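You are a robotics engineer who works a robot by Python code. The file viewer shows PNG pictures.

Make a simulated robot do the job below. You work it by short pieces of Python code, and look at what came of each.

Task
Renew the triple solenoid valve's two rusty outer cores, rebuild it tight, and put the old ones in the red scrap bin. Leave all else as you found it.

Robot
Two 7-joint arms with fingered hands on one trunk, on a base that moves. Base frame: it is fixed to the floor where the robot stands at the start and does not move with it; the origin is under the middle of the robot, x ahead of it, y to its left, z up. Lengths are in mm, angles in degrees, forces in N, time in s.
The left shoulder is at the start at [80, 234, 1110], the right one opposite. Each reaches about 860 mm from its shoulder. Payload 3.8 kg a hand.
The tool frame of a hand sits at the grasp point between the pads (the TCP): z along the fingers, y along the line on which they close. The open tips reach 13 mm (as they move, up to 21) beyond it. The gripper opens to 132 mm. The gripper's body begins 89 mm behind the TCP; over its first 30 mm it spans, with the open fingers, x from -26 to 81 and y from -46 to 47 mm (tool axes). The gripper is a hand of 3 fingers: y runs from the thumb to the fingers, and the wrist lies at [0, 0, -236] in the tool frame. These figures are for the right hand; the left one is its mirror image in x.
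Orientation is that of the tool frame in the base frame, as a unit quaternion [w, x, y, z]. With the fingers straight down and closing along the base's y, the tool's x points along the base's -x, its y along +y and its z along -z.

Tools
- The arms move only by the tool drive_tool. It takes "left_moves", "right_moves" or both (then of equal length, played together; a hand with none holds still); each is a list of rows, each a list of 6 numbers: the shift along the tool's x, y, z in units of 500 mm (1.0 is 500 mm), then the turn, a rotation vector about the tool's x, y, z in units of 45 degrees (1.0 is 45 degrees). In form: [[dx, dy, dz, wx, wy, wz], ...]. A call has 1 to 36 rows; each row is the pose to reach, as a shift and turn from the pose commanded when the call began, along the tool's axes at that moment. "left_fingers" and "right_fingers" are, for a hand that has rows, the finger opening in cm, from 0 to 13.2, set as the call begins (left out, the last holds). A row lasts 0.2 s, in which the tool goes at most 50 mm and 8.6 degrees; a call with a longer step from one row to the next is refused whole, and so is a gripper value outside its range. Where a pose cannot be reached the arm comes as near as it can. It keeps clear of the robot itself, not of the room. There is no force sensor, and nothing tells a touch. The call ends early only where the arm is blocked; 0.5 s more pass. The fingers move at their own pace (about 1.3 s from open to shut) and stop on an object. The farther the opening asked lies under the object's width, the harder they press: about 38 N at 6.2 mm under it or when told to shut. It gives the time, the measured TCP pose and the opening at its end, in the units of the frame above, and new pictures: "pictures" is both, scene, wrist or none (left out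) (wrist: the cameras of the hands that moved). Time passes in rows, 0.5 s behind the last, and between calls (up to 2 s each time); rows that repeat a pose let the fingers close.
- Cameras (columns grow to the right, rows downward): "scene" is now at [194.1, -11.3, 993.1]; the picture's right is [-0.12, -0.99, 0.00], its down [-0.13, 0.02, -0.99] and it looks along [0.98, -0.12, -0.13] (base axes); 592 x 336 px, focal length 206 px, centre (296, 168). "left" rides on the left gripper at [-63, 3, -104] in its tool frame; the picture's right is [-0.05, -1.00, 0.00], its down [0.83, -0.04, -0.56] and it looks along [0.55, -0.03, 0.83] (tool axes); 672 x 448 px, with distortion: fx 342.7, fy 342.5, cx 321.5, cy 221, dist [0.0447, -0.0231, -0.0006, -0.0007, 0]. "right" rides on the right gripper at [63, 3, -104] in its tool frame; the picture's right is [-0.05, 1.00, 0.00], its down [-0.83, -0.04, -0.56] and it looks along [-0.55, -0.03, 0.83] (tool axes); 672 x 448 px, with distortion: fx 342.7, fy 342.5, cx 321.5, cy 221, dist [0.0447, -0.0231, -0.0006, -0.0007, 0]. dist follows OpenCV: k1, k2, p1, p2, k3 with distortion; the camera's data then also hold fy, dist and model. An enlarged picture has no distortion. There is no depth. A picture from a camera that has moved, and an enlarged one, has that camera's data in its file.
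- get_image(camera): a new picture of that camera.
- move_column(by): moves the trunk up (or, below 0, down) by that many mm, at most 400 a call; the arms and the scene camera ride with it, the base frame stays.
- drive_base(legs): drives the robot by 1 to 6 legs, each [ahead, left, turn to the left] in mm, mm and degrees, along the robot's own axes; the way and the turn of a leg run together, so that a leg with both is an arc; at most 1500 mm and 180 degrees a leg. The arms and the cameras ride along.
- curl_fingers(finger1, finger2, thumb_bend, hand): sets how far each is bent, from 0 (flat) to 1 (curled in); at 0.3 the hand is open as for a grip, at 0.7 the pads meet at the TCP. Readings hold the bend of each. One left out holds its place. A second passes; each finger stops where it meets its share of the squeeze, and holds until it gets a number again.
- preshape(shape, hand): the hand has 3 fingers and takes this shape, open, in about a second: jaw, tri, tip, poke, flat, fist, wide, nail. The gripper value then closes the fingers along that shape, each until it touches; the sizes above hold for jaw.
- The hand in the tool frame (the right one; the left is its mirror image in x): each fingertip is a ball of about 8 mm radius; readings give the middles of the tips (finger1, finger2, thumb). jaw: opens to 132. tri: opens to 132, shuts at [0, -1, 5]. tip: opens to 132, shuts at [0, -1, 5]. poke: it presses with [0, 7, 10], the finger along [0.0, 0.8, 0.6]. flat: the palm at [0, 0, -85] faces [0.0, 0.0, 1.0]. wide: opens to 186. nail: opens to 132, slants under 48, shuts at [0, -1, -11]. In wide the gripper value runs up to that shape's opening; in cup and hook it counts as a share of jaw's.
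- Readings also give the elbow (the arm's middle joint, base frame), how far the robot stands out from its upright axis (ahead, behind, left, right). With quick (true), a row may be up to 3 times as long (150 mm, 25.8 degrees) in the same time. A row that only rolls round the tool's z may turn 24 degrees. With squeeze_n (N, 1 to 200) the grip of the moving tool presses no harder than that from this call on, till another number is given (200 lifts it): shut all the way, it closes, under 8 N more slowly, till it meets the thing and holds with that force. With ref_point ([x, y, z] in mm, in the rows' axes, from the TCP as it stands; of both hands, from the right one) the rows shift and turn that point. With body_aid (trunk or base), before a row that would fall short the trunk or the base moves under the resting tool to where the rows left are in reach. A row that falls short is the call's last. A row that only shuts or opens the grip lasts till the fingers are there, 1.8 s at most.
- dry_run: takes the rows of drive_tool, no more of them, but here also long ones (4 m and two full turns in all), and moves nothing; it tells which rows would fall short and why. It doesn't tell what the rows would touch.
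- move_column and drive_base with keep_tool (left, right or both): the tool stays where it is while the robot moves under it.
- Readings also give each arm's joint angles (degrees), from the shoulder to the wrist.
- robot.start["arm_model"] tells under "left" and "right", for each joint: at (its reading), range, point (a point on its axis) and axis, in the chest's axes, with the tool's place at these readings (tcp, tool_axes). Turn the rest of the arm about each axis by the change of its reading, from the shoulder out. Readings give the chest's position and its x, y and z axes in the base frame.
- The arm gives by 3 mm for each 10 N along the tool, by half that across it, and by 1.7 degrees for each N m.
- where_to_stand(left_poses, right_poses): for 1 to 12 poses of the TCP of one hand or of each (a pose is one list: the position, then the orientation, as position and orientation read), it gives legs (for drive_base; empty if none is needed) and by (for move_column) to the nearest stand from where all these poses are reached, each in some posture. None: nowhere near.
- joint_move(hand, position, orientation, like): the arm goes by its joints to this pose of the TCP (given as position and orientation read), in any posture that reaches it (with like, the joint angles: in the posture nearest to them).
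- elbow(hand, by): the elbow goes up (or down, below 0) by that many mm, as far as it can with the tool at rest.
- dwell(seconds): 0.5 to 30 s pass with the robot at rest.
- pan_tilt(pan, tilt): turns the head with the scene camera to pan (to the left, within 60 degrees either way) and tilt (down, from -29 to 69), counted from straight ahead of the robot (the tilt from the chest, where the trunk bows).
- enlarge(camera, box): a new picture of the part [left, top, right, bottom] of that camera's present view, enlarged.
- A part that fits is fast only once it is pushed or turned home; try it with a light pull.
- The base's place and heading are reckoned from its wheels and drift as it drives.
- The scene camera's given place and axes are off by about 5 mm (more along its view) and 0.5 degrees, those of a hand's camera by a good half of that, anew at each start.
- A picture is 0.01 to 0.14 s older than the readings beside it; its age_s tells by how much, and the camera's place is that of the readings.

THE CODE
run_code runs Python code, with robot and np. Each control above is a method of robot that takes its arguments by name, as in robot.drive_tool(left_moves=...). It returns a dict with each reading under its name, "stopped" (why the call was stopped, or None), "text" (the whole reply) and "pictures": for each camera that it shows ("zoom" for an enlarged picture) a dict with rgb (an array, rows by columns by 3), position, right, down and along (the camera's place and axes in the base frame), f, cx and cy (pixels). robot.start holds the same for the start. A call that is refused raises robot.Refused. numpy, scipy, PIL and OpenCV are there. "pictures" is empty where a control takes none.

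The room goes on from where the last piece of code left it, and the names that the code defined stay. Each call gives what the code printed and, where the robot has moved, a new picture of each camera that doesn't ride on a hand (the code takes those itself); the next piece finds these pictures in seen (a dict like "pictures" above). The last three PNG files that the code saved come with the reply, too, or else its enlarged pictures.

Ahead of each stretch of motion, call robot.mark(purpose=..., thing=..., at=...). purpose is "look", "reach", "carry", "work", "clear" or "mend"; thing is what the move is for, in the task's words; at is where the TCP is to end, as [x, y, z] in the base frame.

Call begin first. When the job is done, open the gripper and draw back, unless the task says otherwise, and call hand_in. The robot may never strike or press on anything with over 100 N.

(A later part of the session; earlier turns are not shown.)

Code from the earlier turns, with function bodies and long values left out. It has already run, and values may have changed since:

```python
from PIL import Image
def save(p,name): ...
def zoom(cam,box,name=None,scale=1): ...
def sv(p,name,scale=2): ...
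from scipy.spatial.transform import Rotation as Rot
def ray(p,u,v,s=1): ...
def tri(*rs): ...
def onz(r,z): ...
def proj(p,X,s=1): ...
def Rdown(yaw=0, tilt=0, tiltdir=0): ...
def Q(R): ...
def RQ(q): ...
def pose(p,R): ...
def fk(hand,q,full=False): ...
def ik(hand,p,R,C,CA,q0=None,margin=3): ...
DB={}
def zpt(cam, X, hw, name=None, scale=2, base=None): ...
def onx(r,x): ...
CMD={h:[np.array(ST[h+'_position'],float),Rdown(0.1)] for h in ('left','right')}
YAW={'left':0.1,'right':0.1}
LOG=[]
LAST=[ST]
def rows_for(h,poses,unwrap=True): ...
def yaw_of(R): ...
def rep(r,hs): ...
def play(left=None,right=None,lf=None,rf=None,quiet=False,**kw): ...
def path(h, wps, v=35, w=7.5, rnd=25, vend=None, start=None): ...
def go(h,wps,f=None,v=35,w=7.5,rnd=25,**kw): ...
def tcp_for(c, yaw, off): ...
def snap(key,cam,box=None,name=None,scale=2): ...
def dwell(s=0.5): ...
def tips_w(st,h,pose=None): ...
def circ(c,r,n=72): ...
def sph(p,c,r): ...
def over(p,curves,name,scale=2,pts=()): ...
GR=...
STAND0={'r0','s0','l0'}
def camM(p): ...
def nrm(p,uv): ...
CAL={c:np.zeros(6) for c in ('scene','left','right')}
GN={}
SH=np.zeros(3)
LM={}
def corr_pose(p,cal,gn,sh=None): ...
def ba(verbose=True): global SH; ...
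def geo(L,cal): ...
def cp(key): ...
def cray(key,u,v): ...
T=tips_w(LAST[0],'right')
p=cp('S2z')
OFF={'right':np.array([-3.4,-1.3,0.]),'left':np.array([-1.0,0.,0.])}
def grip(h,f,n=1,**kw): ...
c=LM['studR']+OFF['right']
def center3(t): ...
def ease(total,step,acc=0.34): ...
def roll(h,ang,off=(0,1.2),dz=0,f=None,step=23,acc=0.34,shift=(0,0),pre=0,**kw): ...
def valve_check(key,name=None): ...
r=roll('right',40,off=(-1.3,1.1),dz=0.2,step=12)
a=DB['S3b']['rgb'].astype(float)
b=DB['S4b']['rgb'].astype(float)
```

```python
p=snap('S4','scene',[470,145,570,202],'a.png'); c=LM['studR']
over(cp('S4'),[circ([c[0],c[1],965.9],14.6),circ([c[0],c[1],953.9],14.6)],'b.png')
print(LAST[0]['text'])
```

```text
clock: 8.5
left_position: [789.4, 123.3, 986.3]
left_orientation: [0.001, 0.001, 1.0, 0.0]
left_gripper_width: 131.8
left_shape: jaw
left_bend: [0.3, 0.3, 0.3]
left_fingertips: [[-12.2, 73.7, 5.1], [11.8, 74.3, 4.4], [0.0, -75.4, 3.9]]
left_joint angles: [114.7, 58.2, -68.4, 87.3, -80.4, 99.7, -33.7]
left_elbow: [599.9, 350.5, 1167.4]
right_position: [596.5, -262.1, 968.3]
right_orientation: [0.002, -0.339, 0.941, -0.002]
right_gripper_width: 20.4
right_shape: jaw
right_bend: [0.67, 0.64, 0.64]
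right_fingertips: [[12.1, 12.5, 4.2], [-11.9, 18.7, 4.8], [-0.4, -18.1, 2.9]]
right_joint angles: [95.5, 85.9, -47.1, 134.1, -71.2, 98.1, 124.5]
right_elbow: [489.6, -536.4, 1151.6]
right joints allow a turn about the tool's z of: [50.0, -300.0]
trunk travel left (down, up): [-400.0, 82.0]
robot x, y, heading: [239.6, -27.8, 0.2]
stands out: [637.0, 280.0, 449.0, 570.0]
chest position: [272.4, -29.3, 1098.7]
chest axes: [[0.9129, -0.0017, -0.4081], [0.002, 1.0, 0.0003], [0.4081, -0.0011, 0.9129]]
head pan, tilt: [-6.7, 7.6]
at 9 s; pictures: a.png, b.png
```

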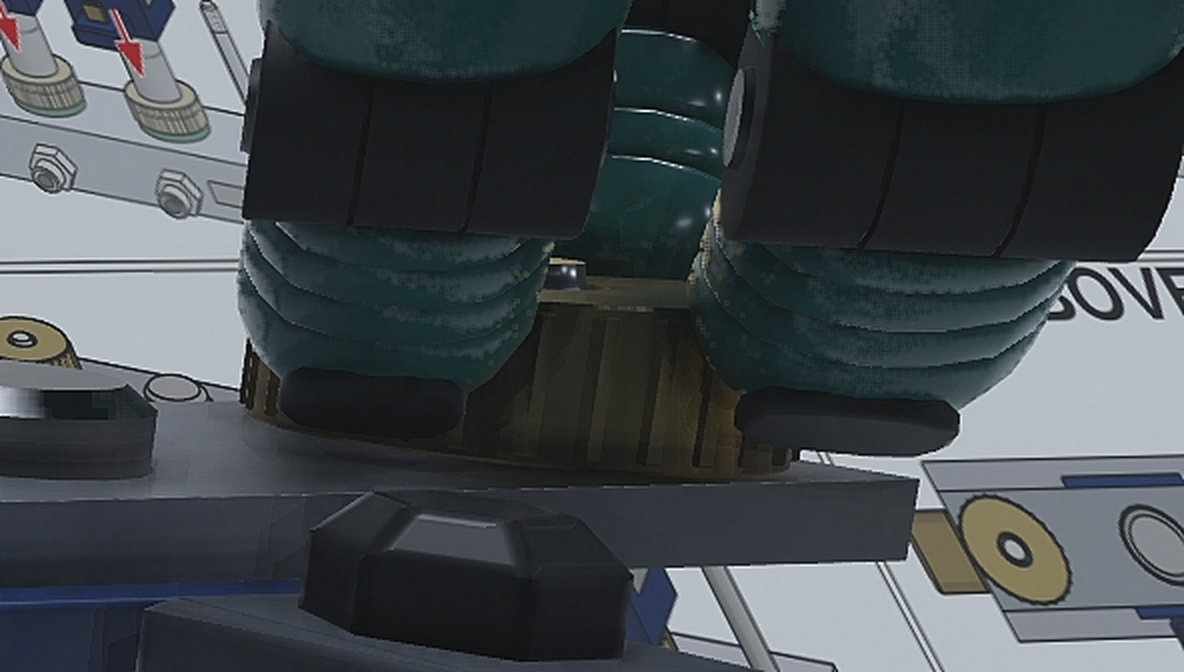

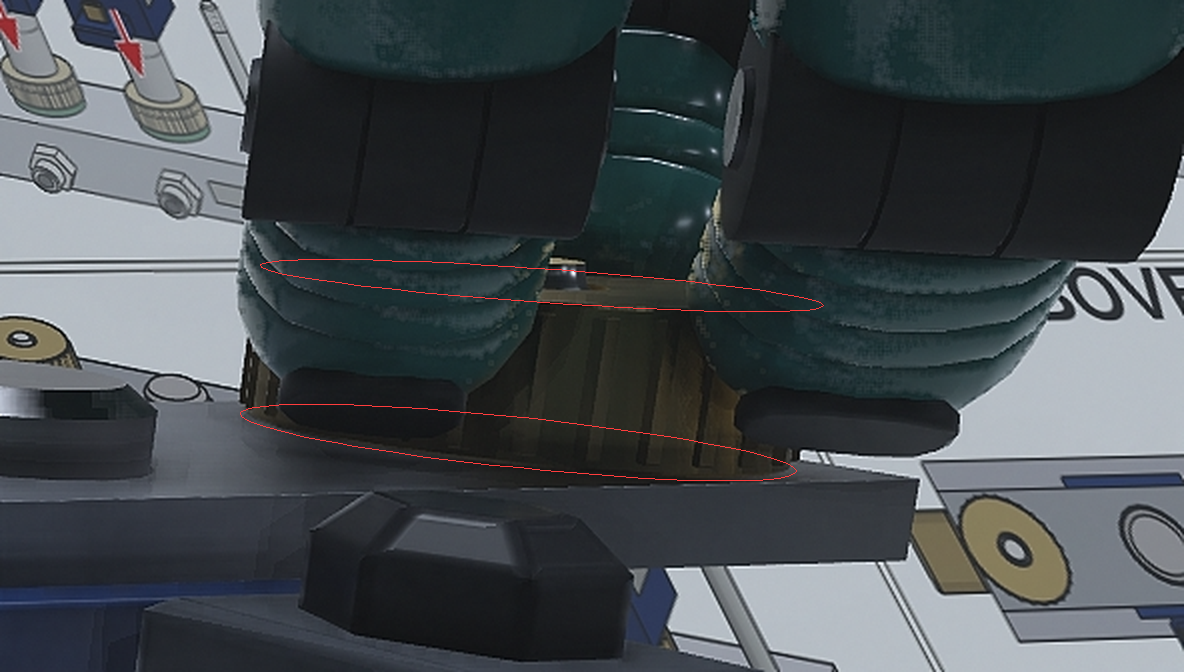

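```python
try:
    r=roll('right',285,off=(-1.3,1.1),dz=0.3,step=20,f=0,squeeze_n=22)
except robot.Refused as e: print(e)
print(center3(LAST[0]['right_fingertips']))
snap('R5','right',[205,110,475,290],'a.png'); snap('S5','scene',[470,145,570,202]); c=LM['studR']
over(cp('S5'),[circ([c[0],c[1],965.9],14.6),circ([c[0],c[1],953.9],14.6)],'b.png')
```

```text
right t 12.7 pos [ 593.8 -258.1  971.5] err [-0.82  0.88  2.4 ] rot err [ 0.22 -0.07 -0.17] yaw 325.0 w 19.3 tips [[12.1, 12.5, 4.2], [-11.9, 18.7, 4.8], [-0.1, -18.1, 3.4]] q [85.8, 80.3, -35.0, 134.0, -72.7, 104.5, -157.9]
(array([-3.66,  1.05]), np.float64(19.47860620711157))
at 13 s; pictures: scene, a.png, b.png
```

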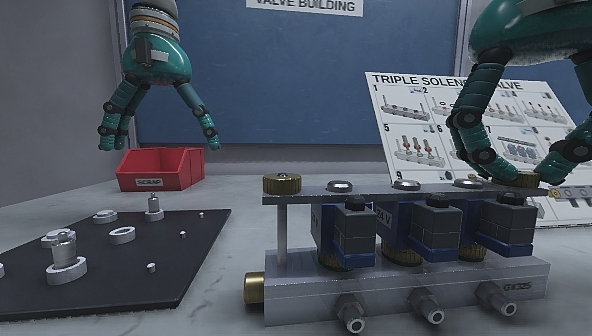

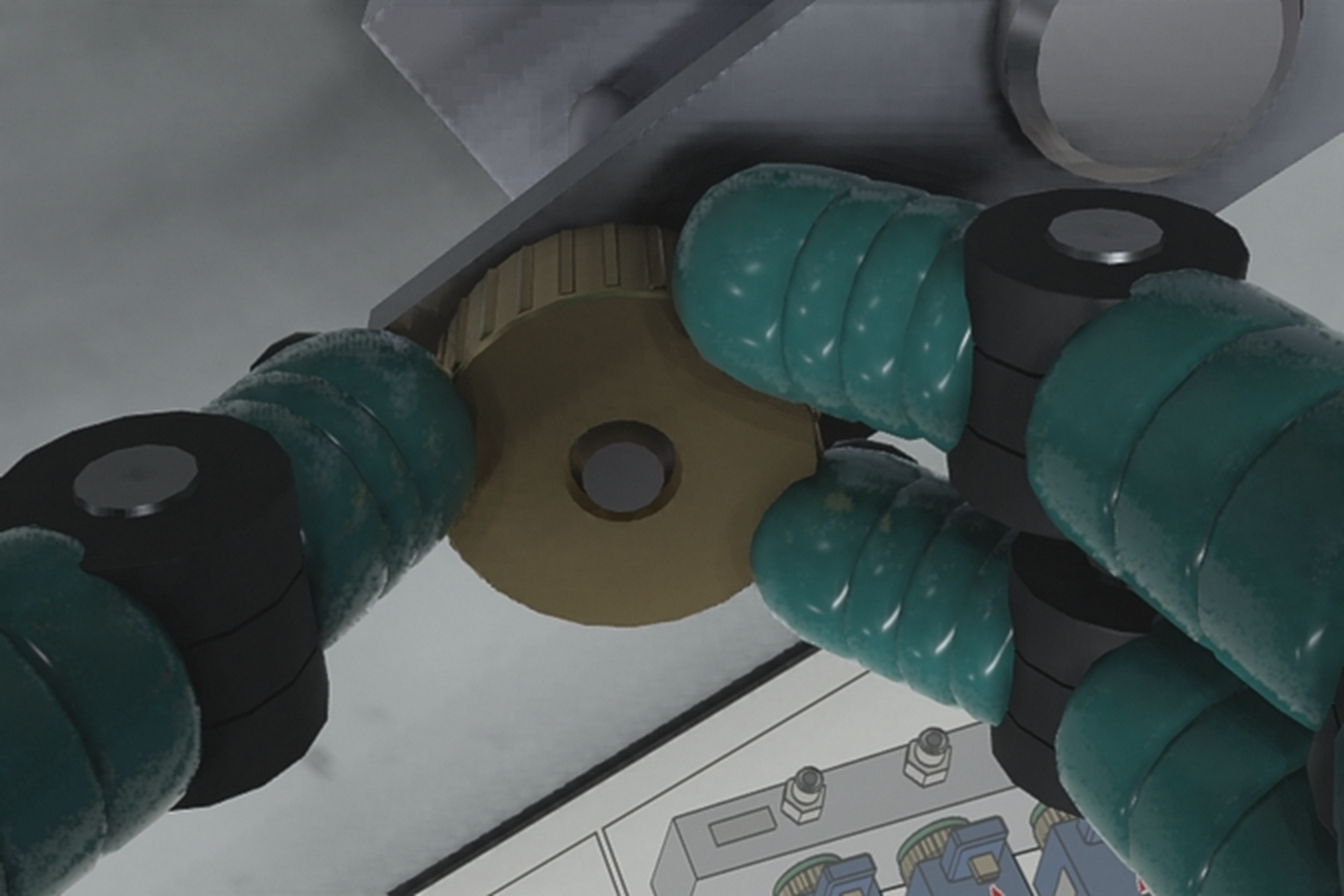

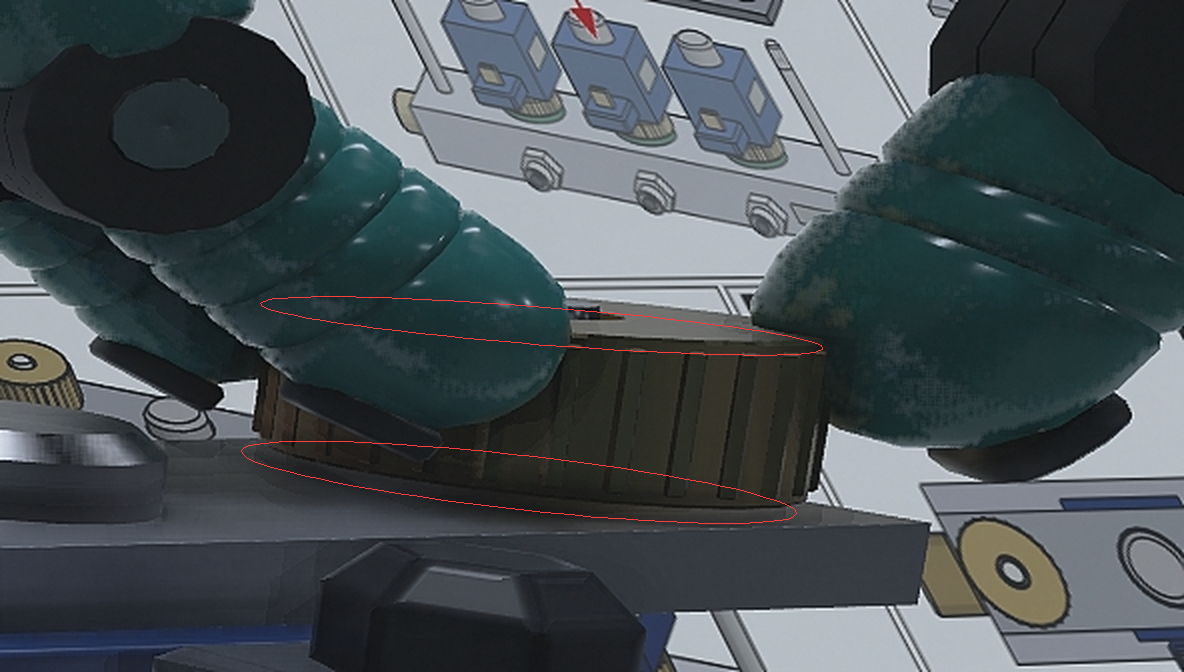

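```python
def allow(r,h): return r.get(h+" joints allow a turn about the tool's z of")
def roll_to(h,yaw,c,z,off=1.2,f=None,step=23,acc=0.34,pre=0,**kw):
    # roll to yaw while the tool point (0,off) glides onto c and the TCP height onto z
    p0,R0=CMD[h]; o=np.array([0,off,0.]); c0=p0+R0.apply(o); c1=np.array([c[0],c[1],z]); ang=yaw-YAW[h]; P=[(p0,R0)]*pre
    for s in ease(ang,step,acc):
        R=Rot.from_euler('z',ang*s,degrees=True)*R0; cc=c0+(c1-c0)*np.array([min(1,3*s),min(1,3*s),s]); P.append((cc-R.apply(o),R))
    return play(**{h:P,h[0]+'f':f},**kw)
print(allow(LAST[0],'right'))
NR=[596.4,-258.7]
r=roll_to('right',0,NR,969.0,f=36,pre=1,acc=0.5); print(allow(r,'right'))
snap('R6','right',[205,110,475,290],'a.png')
r=grip('right',0,squeeze_n=22); print(center3(r['right_fingertips']))
r=roll_to('right',330,NR,969.0+1.15+2.5,acc=0.5); print(allow(r,'right'),center3(r['right_fingertips']))
snap('R7','right',[205,110,475,290],'b.png'); snap('S7','scene',[470,145,570,202]); c=LM['studR']
over(cp('S7'),[circ([c[0],c[1],965.9+2.3],14.6),circ([c[0],c[1],953.9+2.3],14.6)],'c.png',pts=[LM['bFRT']])
```

```text
[330.0, -10.0]
right t 17.4 pos [ 597.9 -259.3  969.5] err [1.5 0.6 0.5] rot err [-0.23 -0.   -0.34] yaw 0.0 w 36.8 tips [[12.0, 26.3, 5.3], [-11.5, 25.7, 5.6], [-0.8, -27.3, 4.1]] q [105.7, 88.2, -60.9, 134.3, -70.8, 92.6, 162.9]
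[10.0, -340.0]
right t 18.7 pos [ 597.9 -260.3  966.2] err [ 1.5 -0.4 -2.8] rot err [-0.23 -0.   -0.23] yaw 0.0 w 20.1 tips [[11.1, 17.9, 5.3], [-12.8, 16.7, 5.7], [0.0, -18.8, 4.2]] q [105.6, 88.2, -60.9, 134.3, -70.9, 92.6, 162.7]
(array([-0.04,  1.24]), np.float64(20.04188503858073))
right t 22.3 pos [ 596.1 -260.9  969.8] err [ 0.3  -1.16 -2.85] rot err [ 0.11 -0.03 -0.27] yaw 330.0 w 18.9 tips [[11.1, 17.9, 5.3], [-12.8, 16.7, 5.7], [0.0, -18.2, 4.0]] q [85.0, 80.1, -34.1, 133.7, -73.1, 105.1, -163.3]
[340.0, -10.0] (array([-0.06,  1.58]), np.float64(19.77519397463365))
at 22 s; pictures: scene, a.png, b.png, c.png
```

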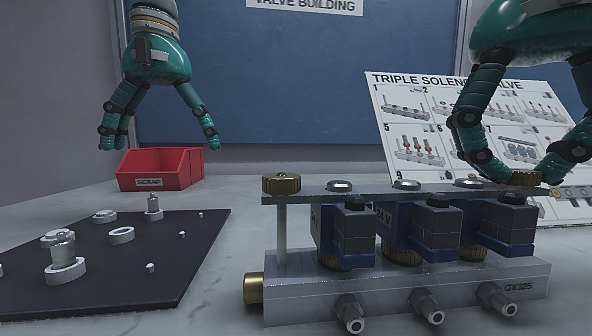

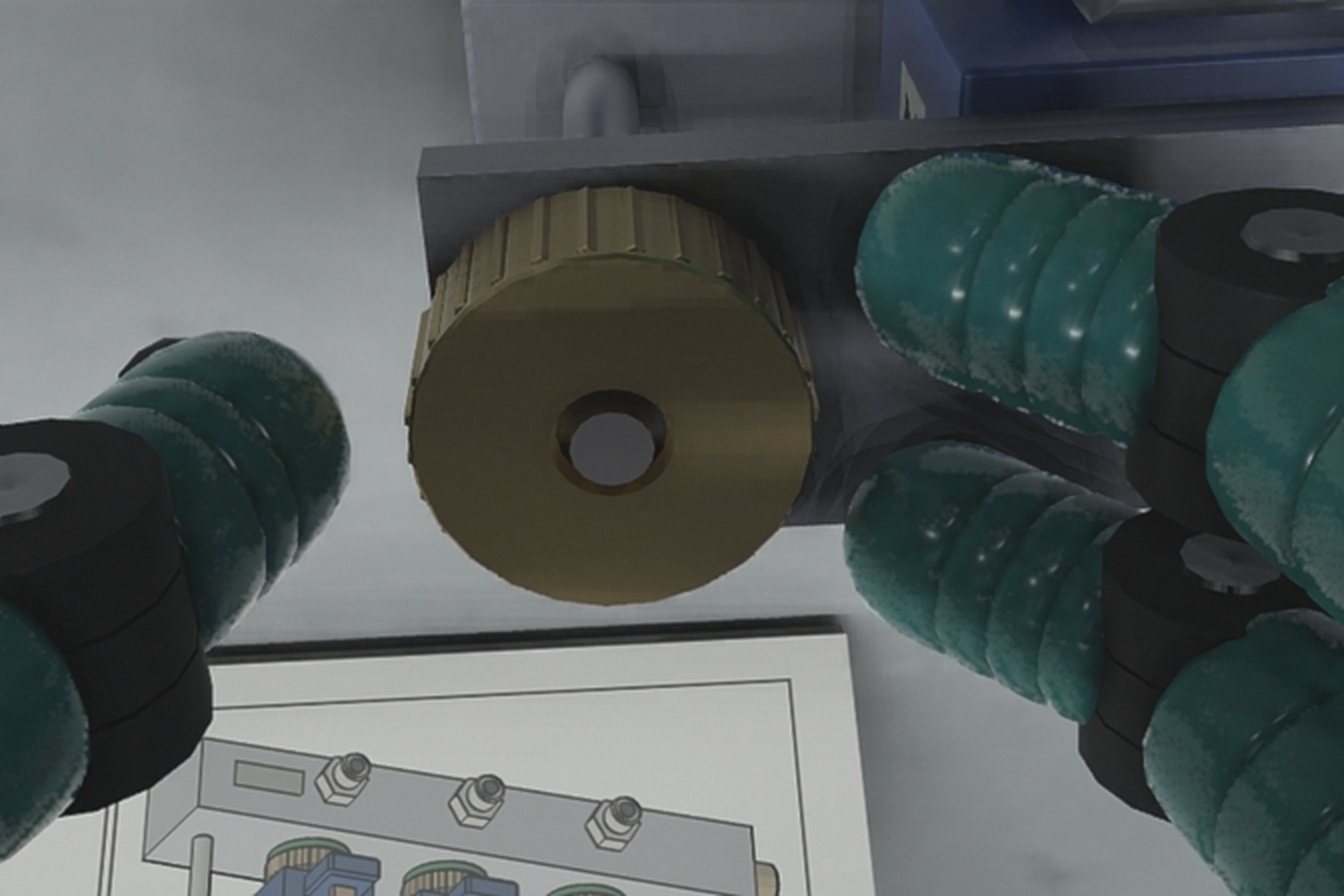

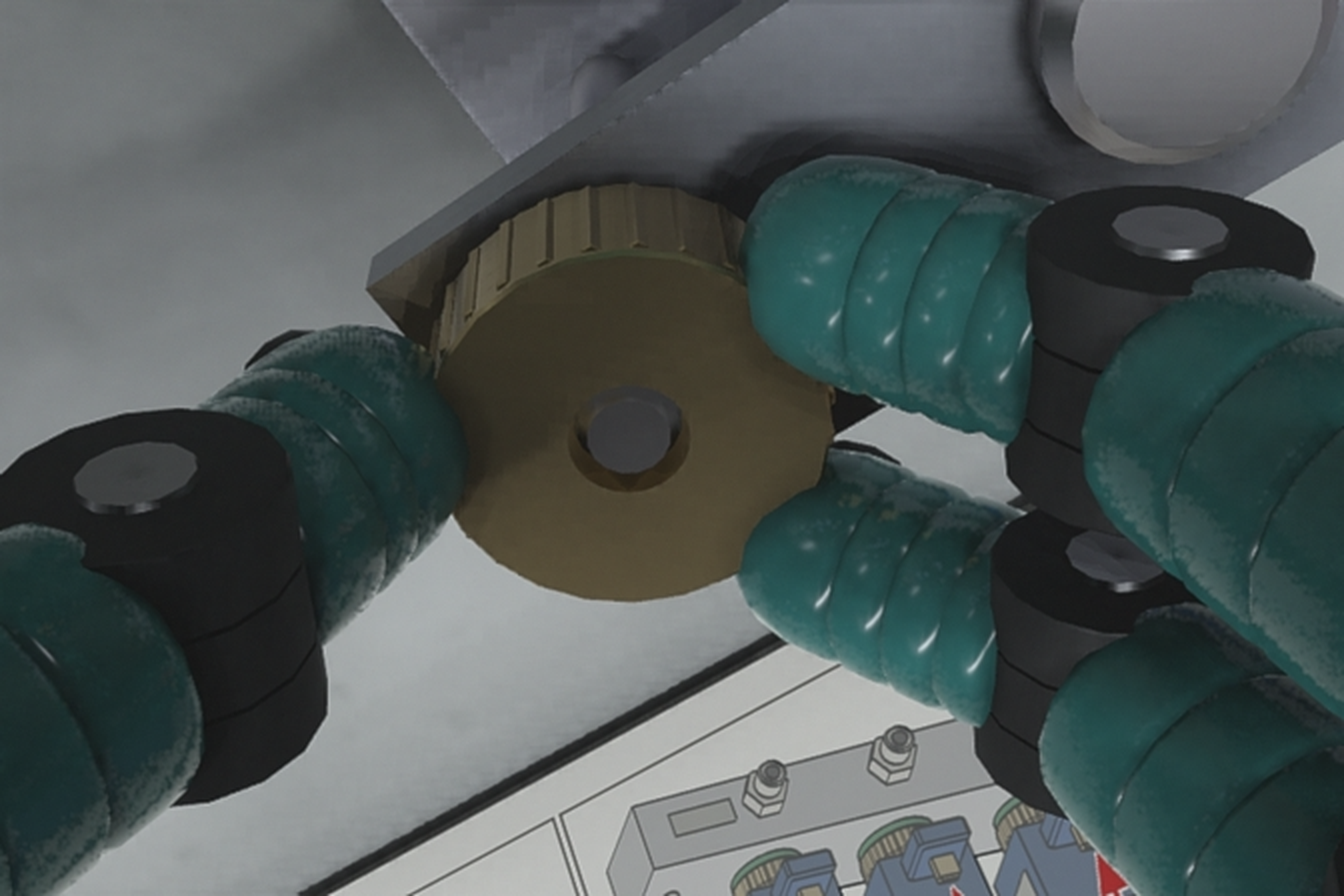

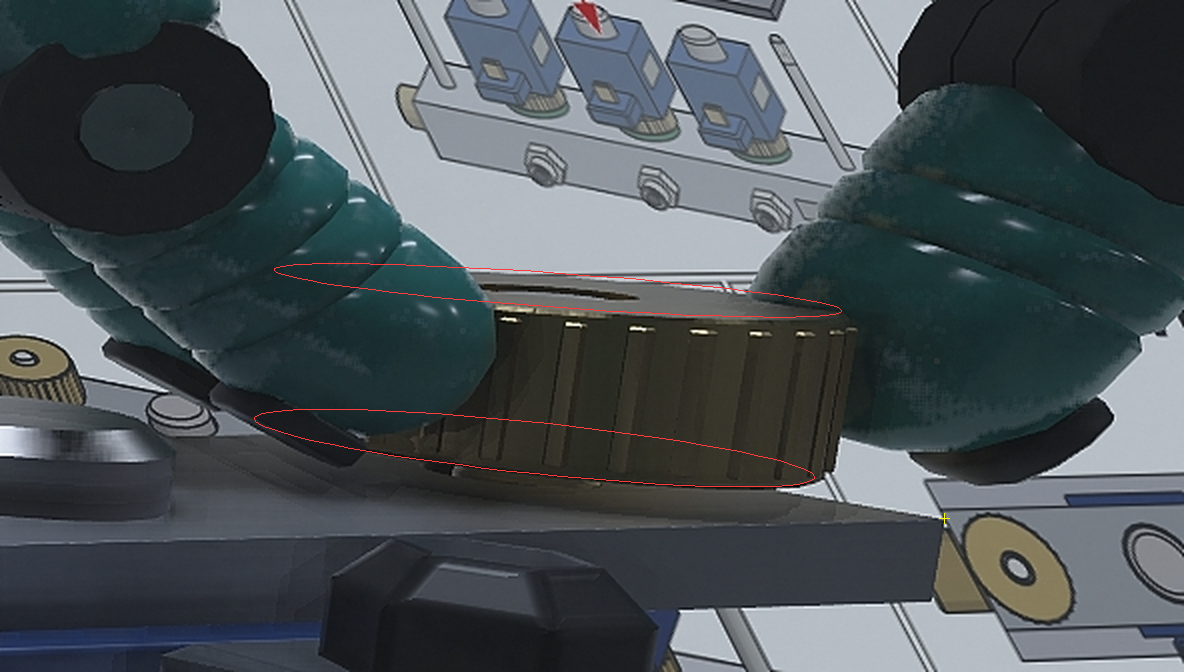

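```python
def fkw(h,q,C,CA):
    t,R=fk(h,q); CA=np.array(CA).T; return CA@t+np.array(C),Rot.from_matrix(CA@R)
for h,pc,Rc,pr,Rr,q,C,CA in LOG: print(h,'read-cmd',pr-pc,'fk-cmd',fkw(h,q,C,CA)[0]-pc)
def nutview(key,c,up,name,box):
    snap(key,'scene',box); over(cp(key),[circ([c[0],c[1],965.9+up],14.6),circ([c[0],c[1],953.9+up],14.6)],name,pts=[LM['bFRT'],LM['bFLT']])
r=roll_to('right',-2,NR,970.0,f=36,pre=1,acc=0.5)
r=grip('right',0,squeeze_n=22); print(center3(r['right_fingertips']))
r=roll_to('right',332,NR,970.0+1.15+3,acc=0.5); print(allow(r,'right'),center3(r['right_fingertips']))
nutview('S8',LM['studR'],3.45,'a.png',[470,145,570,202])
```

```text
right read-cmd [ 1.7 -0.3  0. ] fk-cmd [ 1.43  0.77 -0.65]
right read-cmd [1.78 1.42 0.5 ] fk-cmd [0.94 0.66 0.64]
right read-cmd [1.48 1.42 0.5 ] fk-cmd [0.84 0.66 0.67]
right read-cmd [ 0.47 -1.6  -0.5 ] fk-cmd [ 0.54 -1.17  0.85]
right read-cmd [-0.82  0.88  2.4 ] fk-cmd [-0.22  1.24  1.6 ]
right read-cmd [1.5 0.6 0.5] fk-cmd [ 2.15  0.48 -0.36]
right read-cmd [ 1.5 -0.4 -2.8] fk-cmd [ 2.68  0.08 -1.14]
right read-cmd [ 0.3  -1.16 -2.85] fk-cmd [ 1.6  -0.25 -2.7 ]
right t 26.9 pos [ 597.8 -261.   968.7] err [ 1.44 -1.1  -1.3 ] rot err [ 0.11 -0.12 -0.29] yaw -2.0 w 34.9 tips [[12.7, 25.9, 5.3], [-12.1, 26.1, 4.3], [0.5, -26.7, 4.5]] q [106.4, 88.9, -60.7, 134.4, -70.1, 92.5, 164.5]
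right t 28.0 pos [ 597.7 -261.   968.5] err [ 1.34 -1.1  -1.5 ] rot err [ 0.23 -0.12 -0.06] yaw -2.0 w 19.0 tips [[11.6, 18.2, 4.6], [-12.0, 17.4, 6.0], [0.4, -19.2, 4.3]] q [106.4, 88.9, -60.7, 134.4, -70.1, 92.4, 164.3]
(array([0.36, 1.19]), np.float64(20.38808390651301))
right t 31.7 pos [ 597.2 -260.4  971.5] err [ 1.36 -0.64 -2.65] rot err [ 0.17 -0.28 -0.02] yaw 332.0 w 17.4 tips [[12.9, 16.1, 4.4], [-12.0, 17.4, 6.0], [0.0, -18.1, 4.6]] q [84.7, 79.8, -34.2, 133.5, -73.5, 105.2, -165.5]
[340.0, -10.0] (array([-0.34,  1.56]), np.float64(19.66523775089527))
at 32 s; pictures: scene, a.png
```

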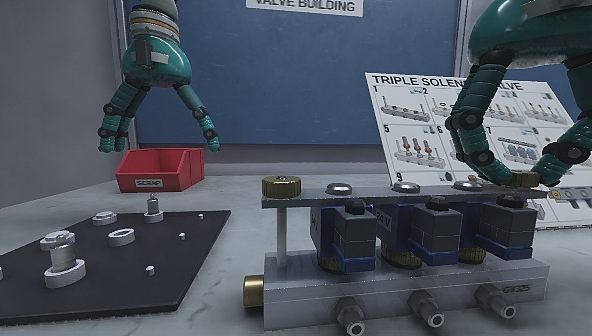

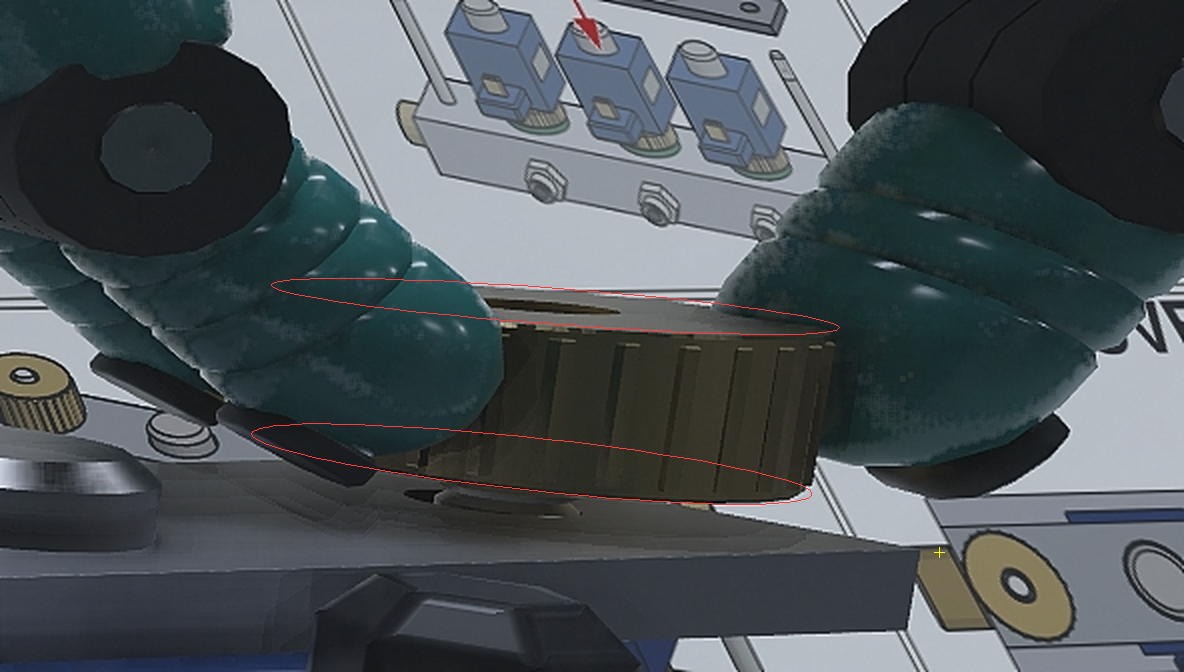

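```python
snap('S8b','scene',[230,160,570,336]); over(cp('S8b'),[],'a.png',pts=[LM[k] for k in ('bFRT','bFLT','bodyFRB','bodyFRT','bodyFLB','nozL','nozM','nozR','studL','tubeL','tubeM','tubeR','matFR','cardc')])
snap('S8c','scene',[465,245,575,330]); over(cp('S8c'),[],'b.png',pts=[LM[k] for k in ('bFRT','bFLT','bodyFRB','bodyFRT','bodyFLB','nozL','nozM','nozR','studL','tubeL','tubeM','tubeR','matFR','cardc')])
```

```text
at 32 s; pictures: a.png, b.png
```

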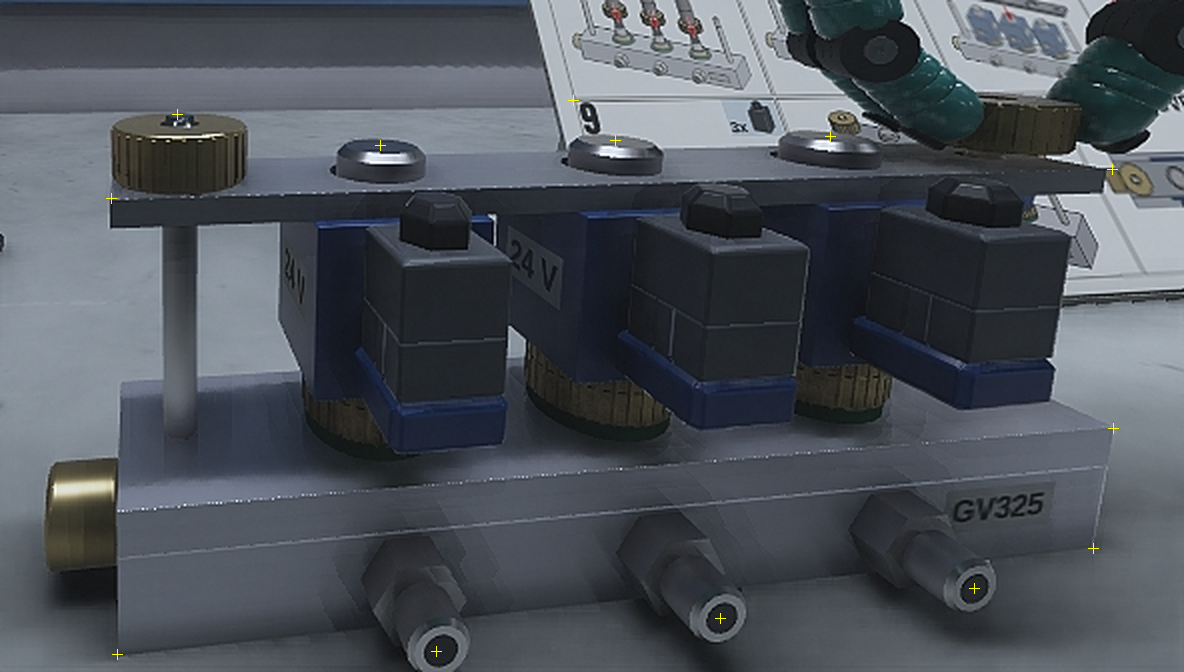

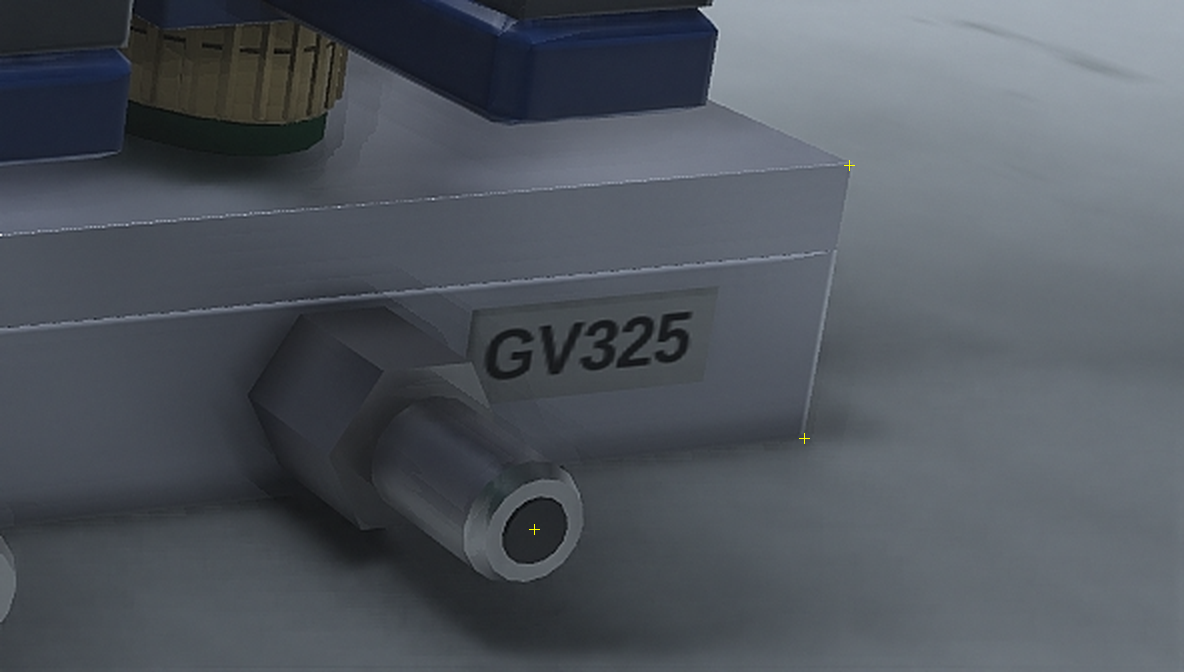

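```python
r=roll_to('right',-2,NR,971.0,f=36,pre=1,acc=0.5)
r=grip('right',0,squeeze_n=22); print(center3(r['right_fingertips']))
r=roll_to('right',332,NR,971.0+1.15+3,acc=0.5); print(allow(r,'right'),center3(r['right_fingertips']))
nutview('S9',LM['studR'],4.6,'a.png',[470,145,570,202])
```

```text
right t 36.4 pos [ 596.9 -259.4  971. ] err [0.54 0.5  0.  ] rot err [-0.12 -0.11 -0.29] yaw -2.0 w 36.4 tips [[11.5, 26.1, 6.0], [-11.7, 26.0, 5.3], [0.5, -26.2, 4.7]] q [108.3, 88.9, -61.9, 134.5, -69.6, 92.5, 164.8]
right t 37.6 pos [ 596.4 -260.2  969.7] err [ 0.04 -0.3  -1.3 ] rot err [-0.11  0.   -0.06] yaw -2.0 w 20.4 tips [[12.0, 15.5, 5.0], [-12.1, 18.1, 5.0], [0.9, -19.0, 3.8]] q [108.0, 88.9, -61.9, 134.5, -69.7, 92.4, 164.5]
(array([-1.77,  0.89]), np.float64(20.07128255678298))
right t 41.2 pos [ 595.4 -259.6  972.3] err [-0.44  0.16 -2.85] rot err [ 0.25  0.06 -0.24] yaw 332.0 w 20.0 tips [[12.0, 15.5, 5.0], [-12.1, 18.1, 5.0], [-0.5, -18.7, 2.8]] q [86.0, 80.4, -34.4, 133.5, -72.3, 105.0, -165.2]
[340.0, -10.0] (array([-1.74,  1.14]), np.float64(19.876175977366408))
at 41 s; pictures: scene, a.png
```

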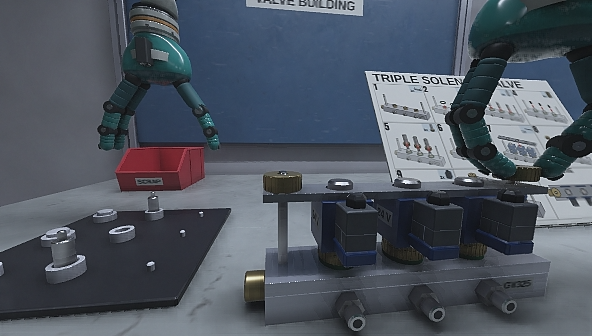

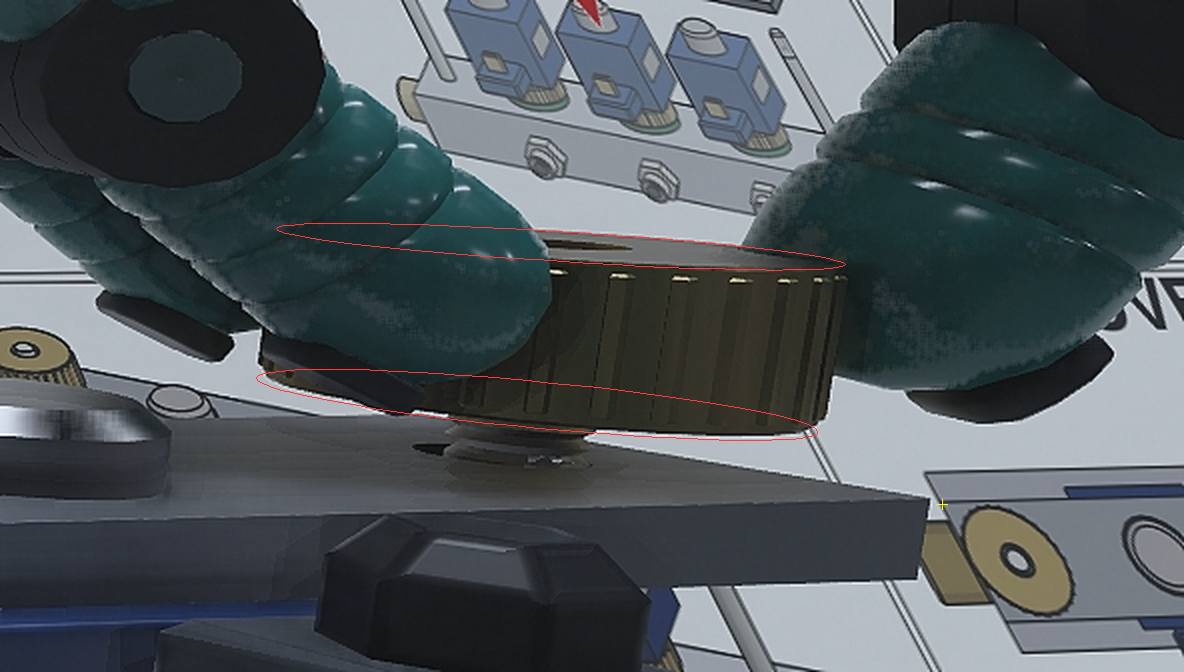

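```python
r=roll_to('right',-2,NR,971.2,f=36,pre=1,acc=0.5)
r=grip('right',0,squeeze_n=22); print(center3(r['right_fingertips']))
r=roll_to('right',332,NR,971.2+1.15+3,acc=0.5); print(allow(r,'right'),center3(r['right_fingertips']))
nutview('S10',LM['studR'],5.8,'a.png',[470,145,570,202])
```

```text
right t 45.8 pos [ 597.7 -258.7  972.1] err [1.34 1.2  0.9 ] rot err [-0.   -0.23 -0.29] yaw -2.0 w 36.3 tips [[12.0, 26.4, 4.9], [-12.5, 26.0, 4.3], [0.4, -26.7, 4.3]] q [105.6, 88.3, -59.8, 134.4, -70.3, 93.0, 165.1]
right t 47.1 pos [ 597.6 -259.1  971.8] err [1.24 0.8  0.6 ] rot err [-0.   -0.23 -0.18] yaw -2.0 w 21.5 tips [[12.1, 14.8, 5.4], [-12.2, 17.0, 5.1], [-0.3, -20.5, 2.6]] q [105.5, 88.3, -59.8, 134.4, -70.3, 93.0, 164.8]
(array([-1.51, -0.25]), np.float64(20.289804271349798))
right t 50.7 pos [ 596.3 -260.1  974.3] err [ 0.46 -0.34 -1.05] rot err [ 0.33 -0.08 -0.24] yaw 332.0 w 21.0 tips [[12.2, 16.5, 5.4], [-12.2, 17.0, 5.1], [-0.5, -18.9, 2.9]] q [85.0, 80.0, -33.6, 133.2, -72.6, 105.5, -165.5]
[340.0, -10.0] (array([-0.32,  1.01]), np.float64(19.915201713038986))
at 51 s; pictures: scene, a.png
```

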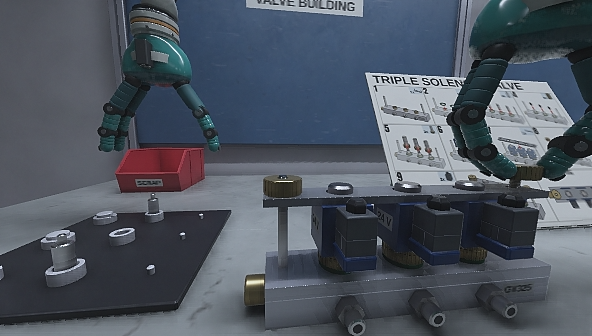

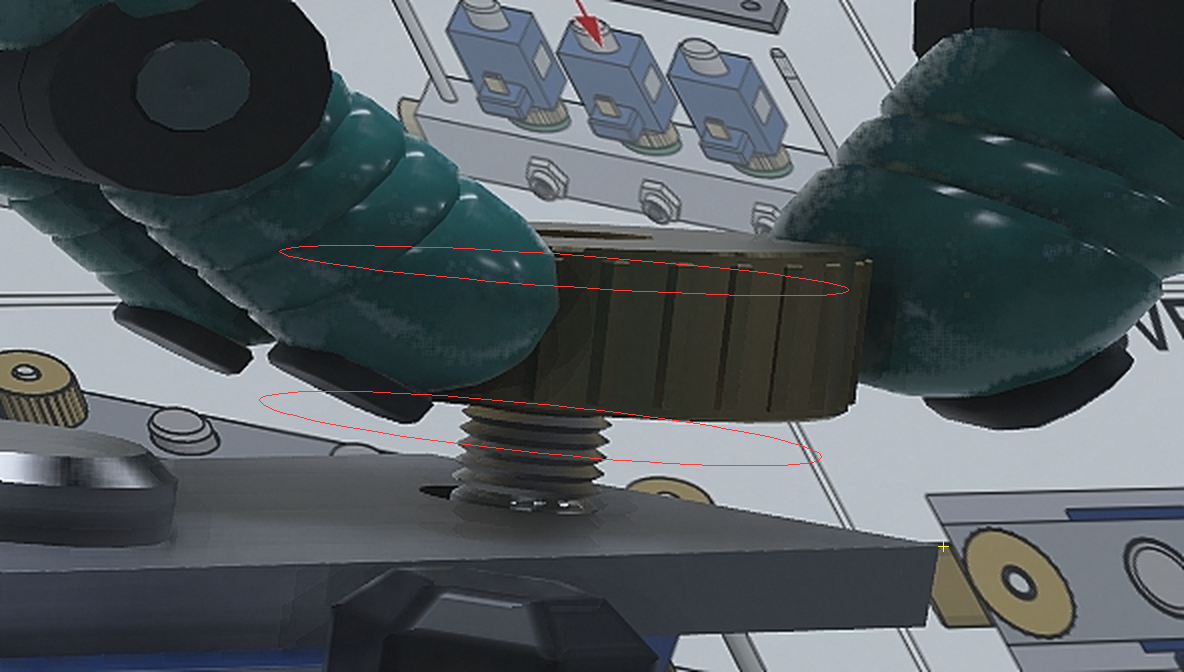

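```python
print('card corner',onz(cray('R2y',653,318),863), 'mat top',onz(cray('LZ1',354,244),867))
p0=CMD['right'][0]; N1=np.array([683.,-152.])
robot.mark(purpose='carry',thing='right thumb nut',at=[683,-151,876])
P=path('right',[(p0+[0,0,16],332),(p0+[8,10,40],318),([683,-151,1000],195),([683,-151,930],180),([683,-151,877.0],180)],v=24,w=15,rnd=20); print(len(P))
r=play(right=P)
snap('R11','right',[205,110,475,290],'a.png')
```

```text
card corner [ 695.19 -223.49  863.  ] mat top [600.18  33.34 867.  ]
17
Traceback (most recent call last):
  File "code28", line 6, in <module>
    r=play(right=P)
  File "code13", line 30, in play
    r=robot.drive_tool(**a,**kw); hs=[h for h in P if P[h] is not None]
Refused: row 2 steps farther than a row can; nothing moved
at 51 s; pictures: scene
```

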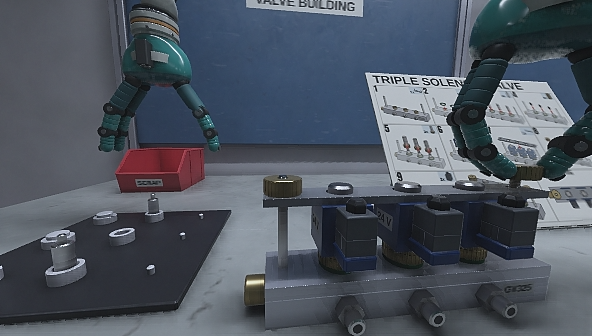

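```python
def path(h,wps,v=35,w=8.2,rnd=25,start=None):
    p0=CMD[h][0] if start is None else np.array(start[0],float)
    def tv(R):
        z=R.apply([0,0,1]); t=np.degrees(np.arccos(np.clip(-z[2],-1,1))); n=np.hypot(z[0],z[1]); return (z[:2]/n*t if n>1e-9 else np.zeros(2))
    if start is None:
        t0=tv(CMD[h][1]); Rf=(Rdown(0,np.linalg.norm(t0),np.degrees(np.arctan2(t0[1],t0[0])))*Rdown(0).inv()).inv()*CMD[h][1]
        y0=YAW[h]+(yaw_of(Rf)-YAW[h]+180)%360-180
    else: y0=start[1]; t0=np.zeros(2)
    vs=list(v) if hasattr(v,'__len__') else [v]*len(wps)
    K=[np.r_[p0,y0,t0]]
    for x in wps:
        t=np.zeros(2) if len(x)<3 else x[2]*np.array([np.cos(np.radians(x[3])),np.sin(np.radians(x[3]))])
        K.append(np.r_[np.array(x[0],float),x[1],t])
    K=np.array(K); D=[K[0]]; V=[]
    for i in range(1,len(K)-1):
        la=np.linalg.norm((K[i]-K[i-1])[:3]); lb=np.linalg.norm((K[i+1]-K[i])[:3])
        A=K[i]+(K[i-1]-K[i])*min(.45,rnd/max(la,1e-6)); B=K[i]+(K[i+1]-K[i])*min(.45,rnd/max(lb,1e-6))
        for s in np.linspace(0,1,12):
            D.append((1-s)**2*A+2*s*(1-s)*K[i]+s*s*B); V.append(1/((1-s)/vs[i-1]+s/vs[i]))
    D.append(K[-1]); V.append(vs[-1]); D=np.array(D)
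    ds=np.maximum(np.linalg.norm(np.diff(D[:,:3],axis=0),axis=1)/np.array(V),np.linalg.norm(np.diff(D[:,3:],axis=0),axis=1)/w)+1e-9
    S=np.r_[0,np.cumsum(ds)]; T=S[-1]; n=1
    while True:
        wt=np.minimum(1,np.minimum((np.arange(n)+1)*0.5,(n-np.arange(n))*0.5))
        if wt.sum()>=T: break
        n+=1
    s=np.cumsum(wt)/wt.sum()*T
    X=np.array([np.interp(s,S,D[:,k]) for k in range(6)]).T
    return [(x[:3],Rdown(x[3],np.linalg.norm(x[4:]),np.degrees(np.arctan2(x[5],x[4])))) for x in X]
def go(h,wps,f=None,v=35,w=8.2,rnd=25,**kw):
    P=path(h,wps,v,w,rnd); r=None
    while P:
        c,P=P[:36],P[36:]
        r=play(**{h:c,h[0]+'f':f},**kw)
        if r['stopped']: break
    return r
r=go('right',[(p0+[0,0,16],332),(p0+[8,10,32],318),([683,-151,995],205),([683,-151,900],180),([683,-151,877.0],180)],v=[8,25,35,35,10],rnd=20)
snap('R11','right',[205,110,475,290],'a.png')
```

```text
right t 55.9 pos [ 684.8 -151.7  876.3] err [ 1.8 -0.7 -0.7] rot err [-0.   -0.11 -0.46] yaw 180.0 w 21.0 tips [[11.7, 14.9, 5.2], [-12.2, 17.0, 5.1], [-0.5, -18.9, 2.9]] q [102.3, 60.1, -70.0, 115.0, -88.5, 89.4, -12.0]
at 56 s; pictures: scene, a.png
```

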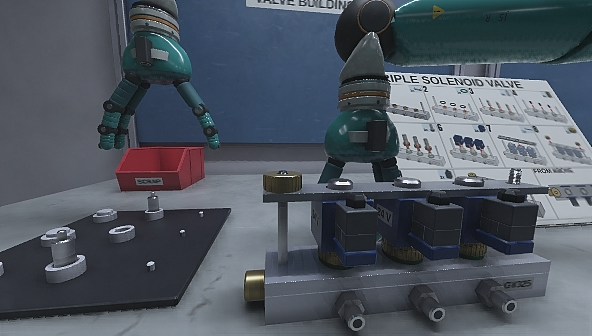

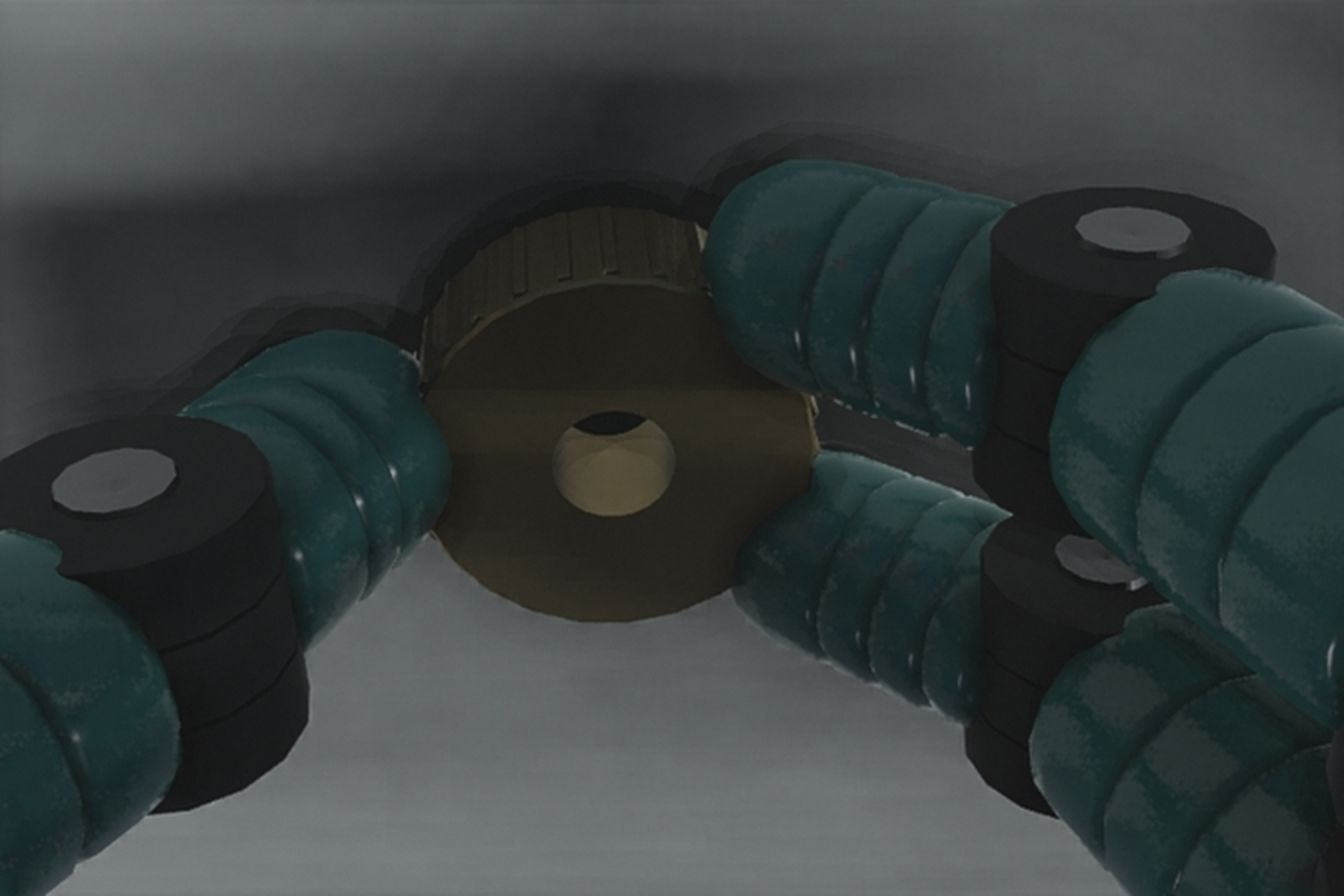

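```python
snap('R11f','right',None)
play(right=[(np.array([683,-151,876.0]),Rdown(180))],quiet=True)
robot.mark(purpose='clear',thing='right thumb nut',at=[683,-151,900])
r=grip('right',44)
snap('R12','right',[205,110,475,290],'a.png'); snap('R12f','right',None)
robot.mark(purpose='reach',thing='left thumb nut and bridge',at=[597,-49,990])
cl=LM['studL']+OFF['left']
PR=path('right',[([683,-151,1000],165),([597,-254,1000],90),([597,-254,992],90)],v=30,rnd=40)
PL=path('left',[([700,60,1010],-60),(tcp_for([cl[0],cl[1],1005],-160,1.2),-160),(tcp_for([cl[0],cl[1],990],-175,1.2),-175)],v=30,rnd=40)
print(len(PR),len(PL))
r=play(left=PL,right=PR,lf=38,rf=46); print(allow(r,'left'))
snap('L12','left',[165,110,495,330],'b.png'); snap('S12','scene',[225,120,365,200],'c.png')
```

```text
right t 57.5 pos [ 684.8 -151.6  876.4] err [ 1.8 -0.6  0.4] rot err [-0.   -0.11 -0.34] yaw 180.0 w 44.5 tips [[12.4, 29.9, 4.8], [-11.9, 28.3, 5.1], [-0.2, -30.8, 3.6]] q [102.3, 60.1, -70.0, 115.0, -88.5, 89.4, -12.0]
14 23
left t 62.5 pos [595.  -46.9 990.6] err [-0.62  1.68  0.6 ] rot err [ 0.11  0.   -0.19] yaw -175.0 w 36.9 tips [[-12.2, 27.4, 5.1], [12.3, 26.4, 4.8], [0.1, -28.2, 3.1]] q [117.9, 37.8, -61.8, 113.2, -76.2, 99.9, -161.7]
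right t 62.5 pos [ 597.7 -253.   990.9] err [ 0.7  1.  -1.1] rot err [ 0.16 -0.   -0.16] yaw 90.0 w 46.5 tips [[11.8, 30.1, 4.6], [-12.0, 30.9, 4.4], [-0.2, -30.8, 3.6]] q [114.0, 88.3, -66.4, 132.8, -67.1, 92.5, 72.3]
[10.0, -360.0]
at 63 s; pictures: scene, a.png, b.png, c.png
```

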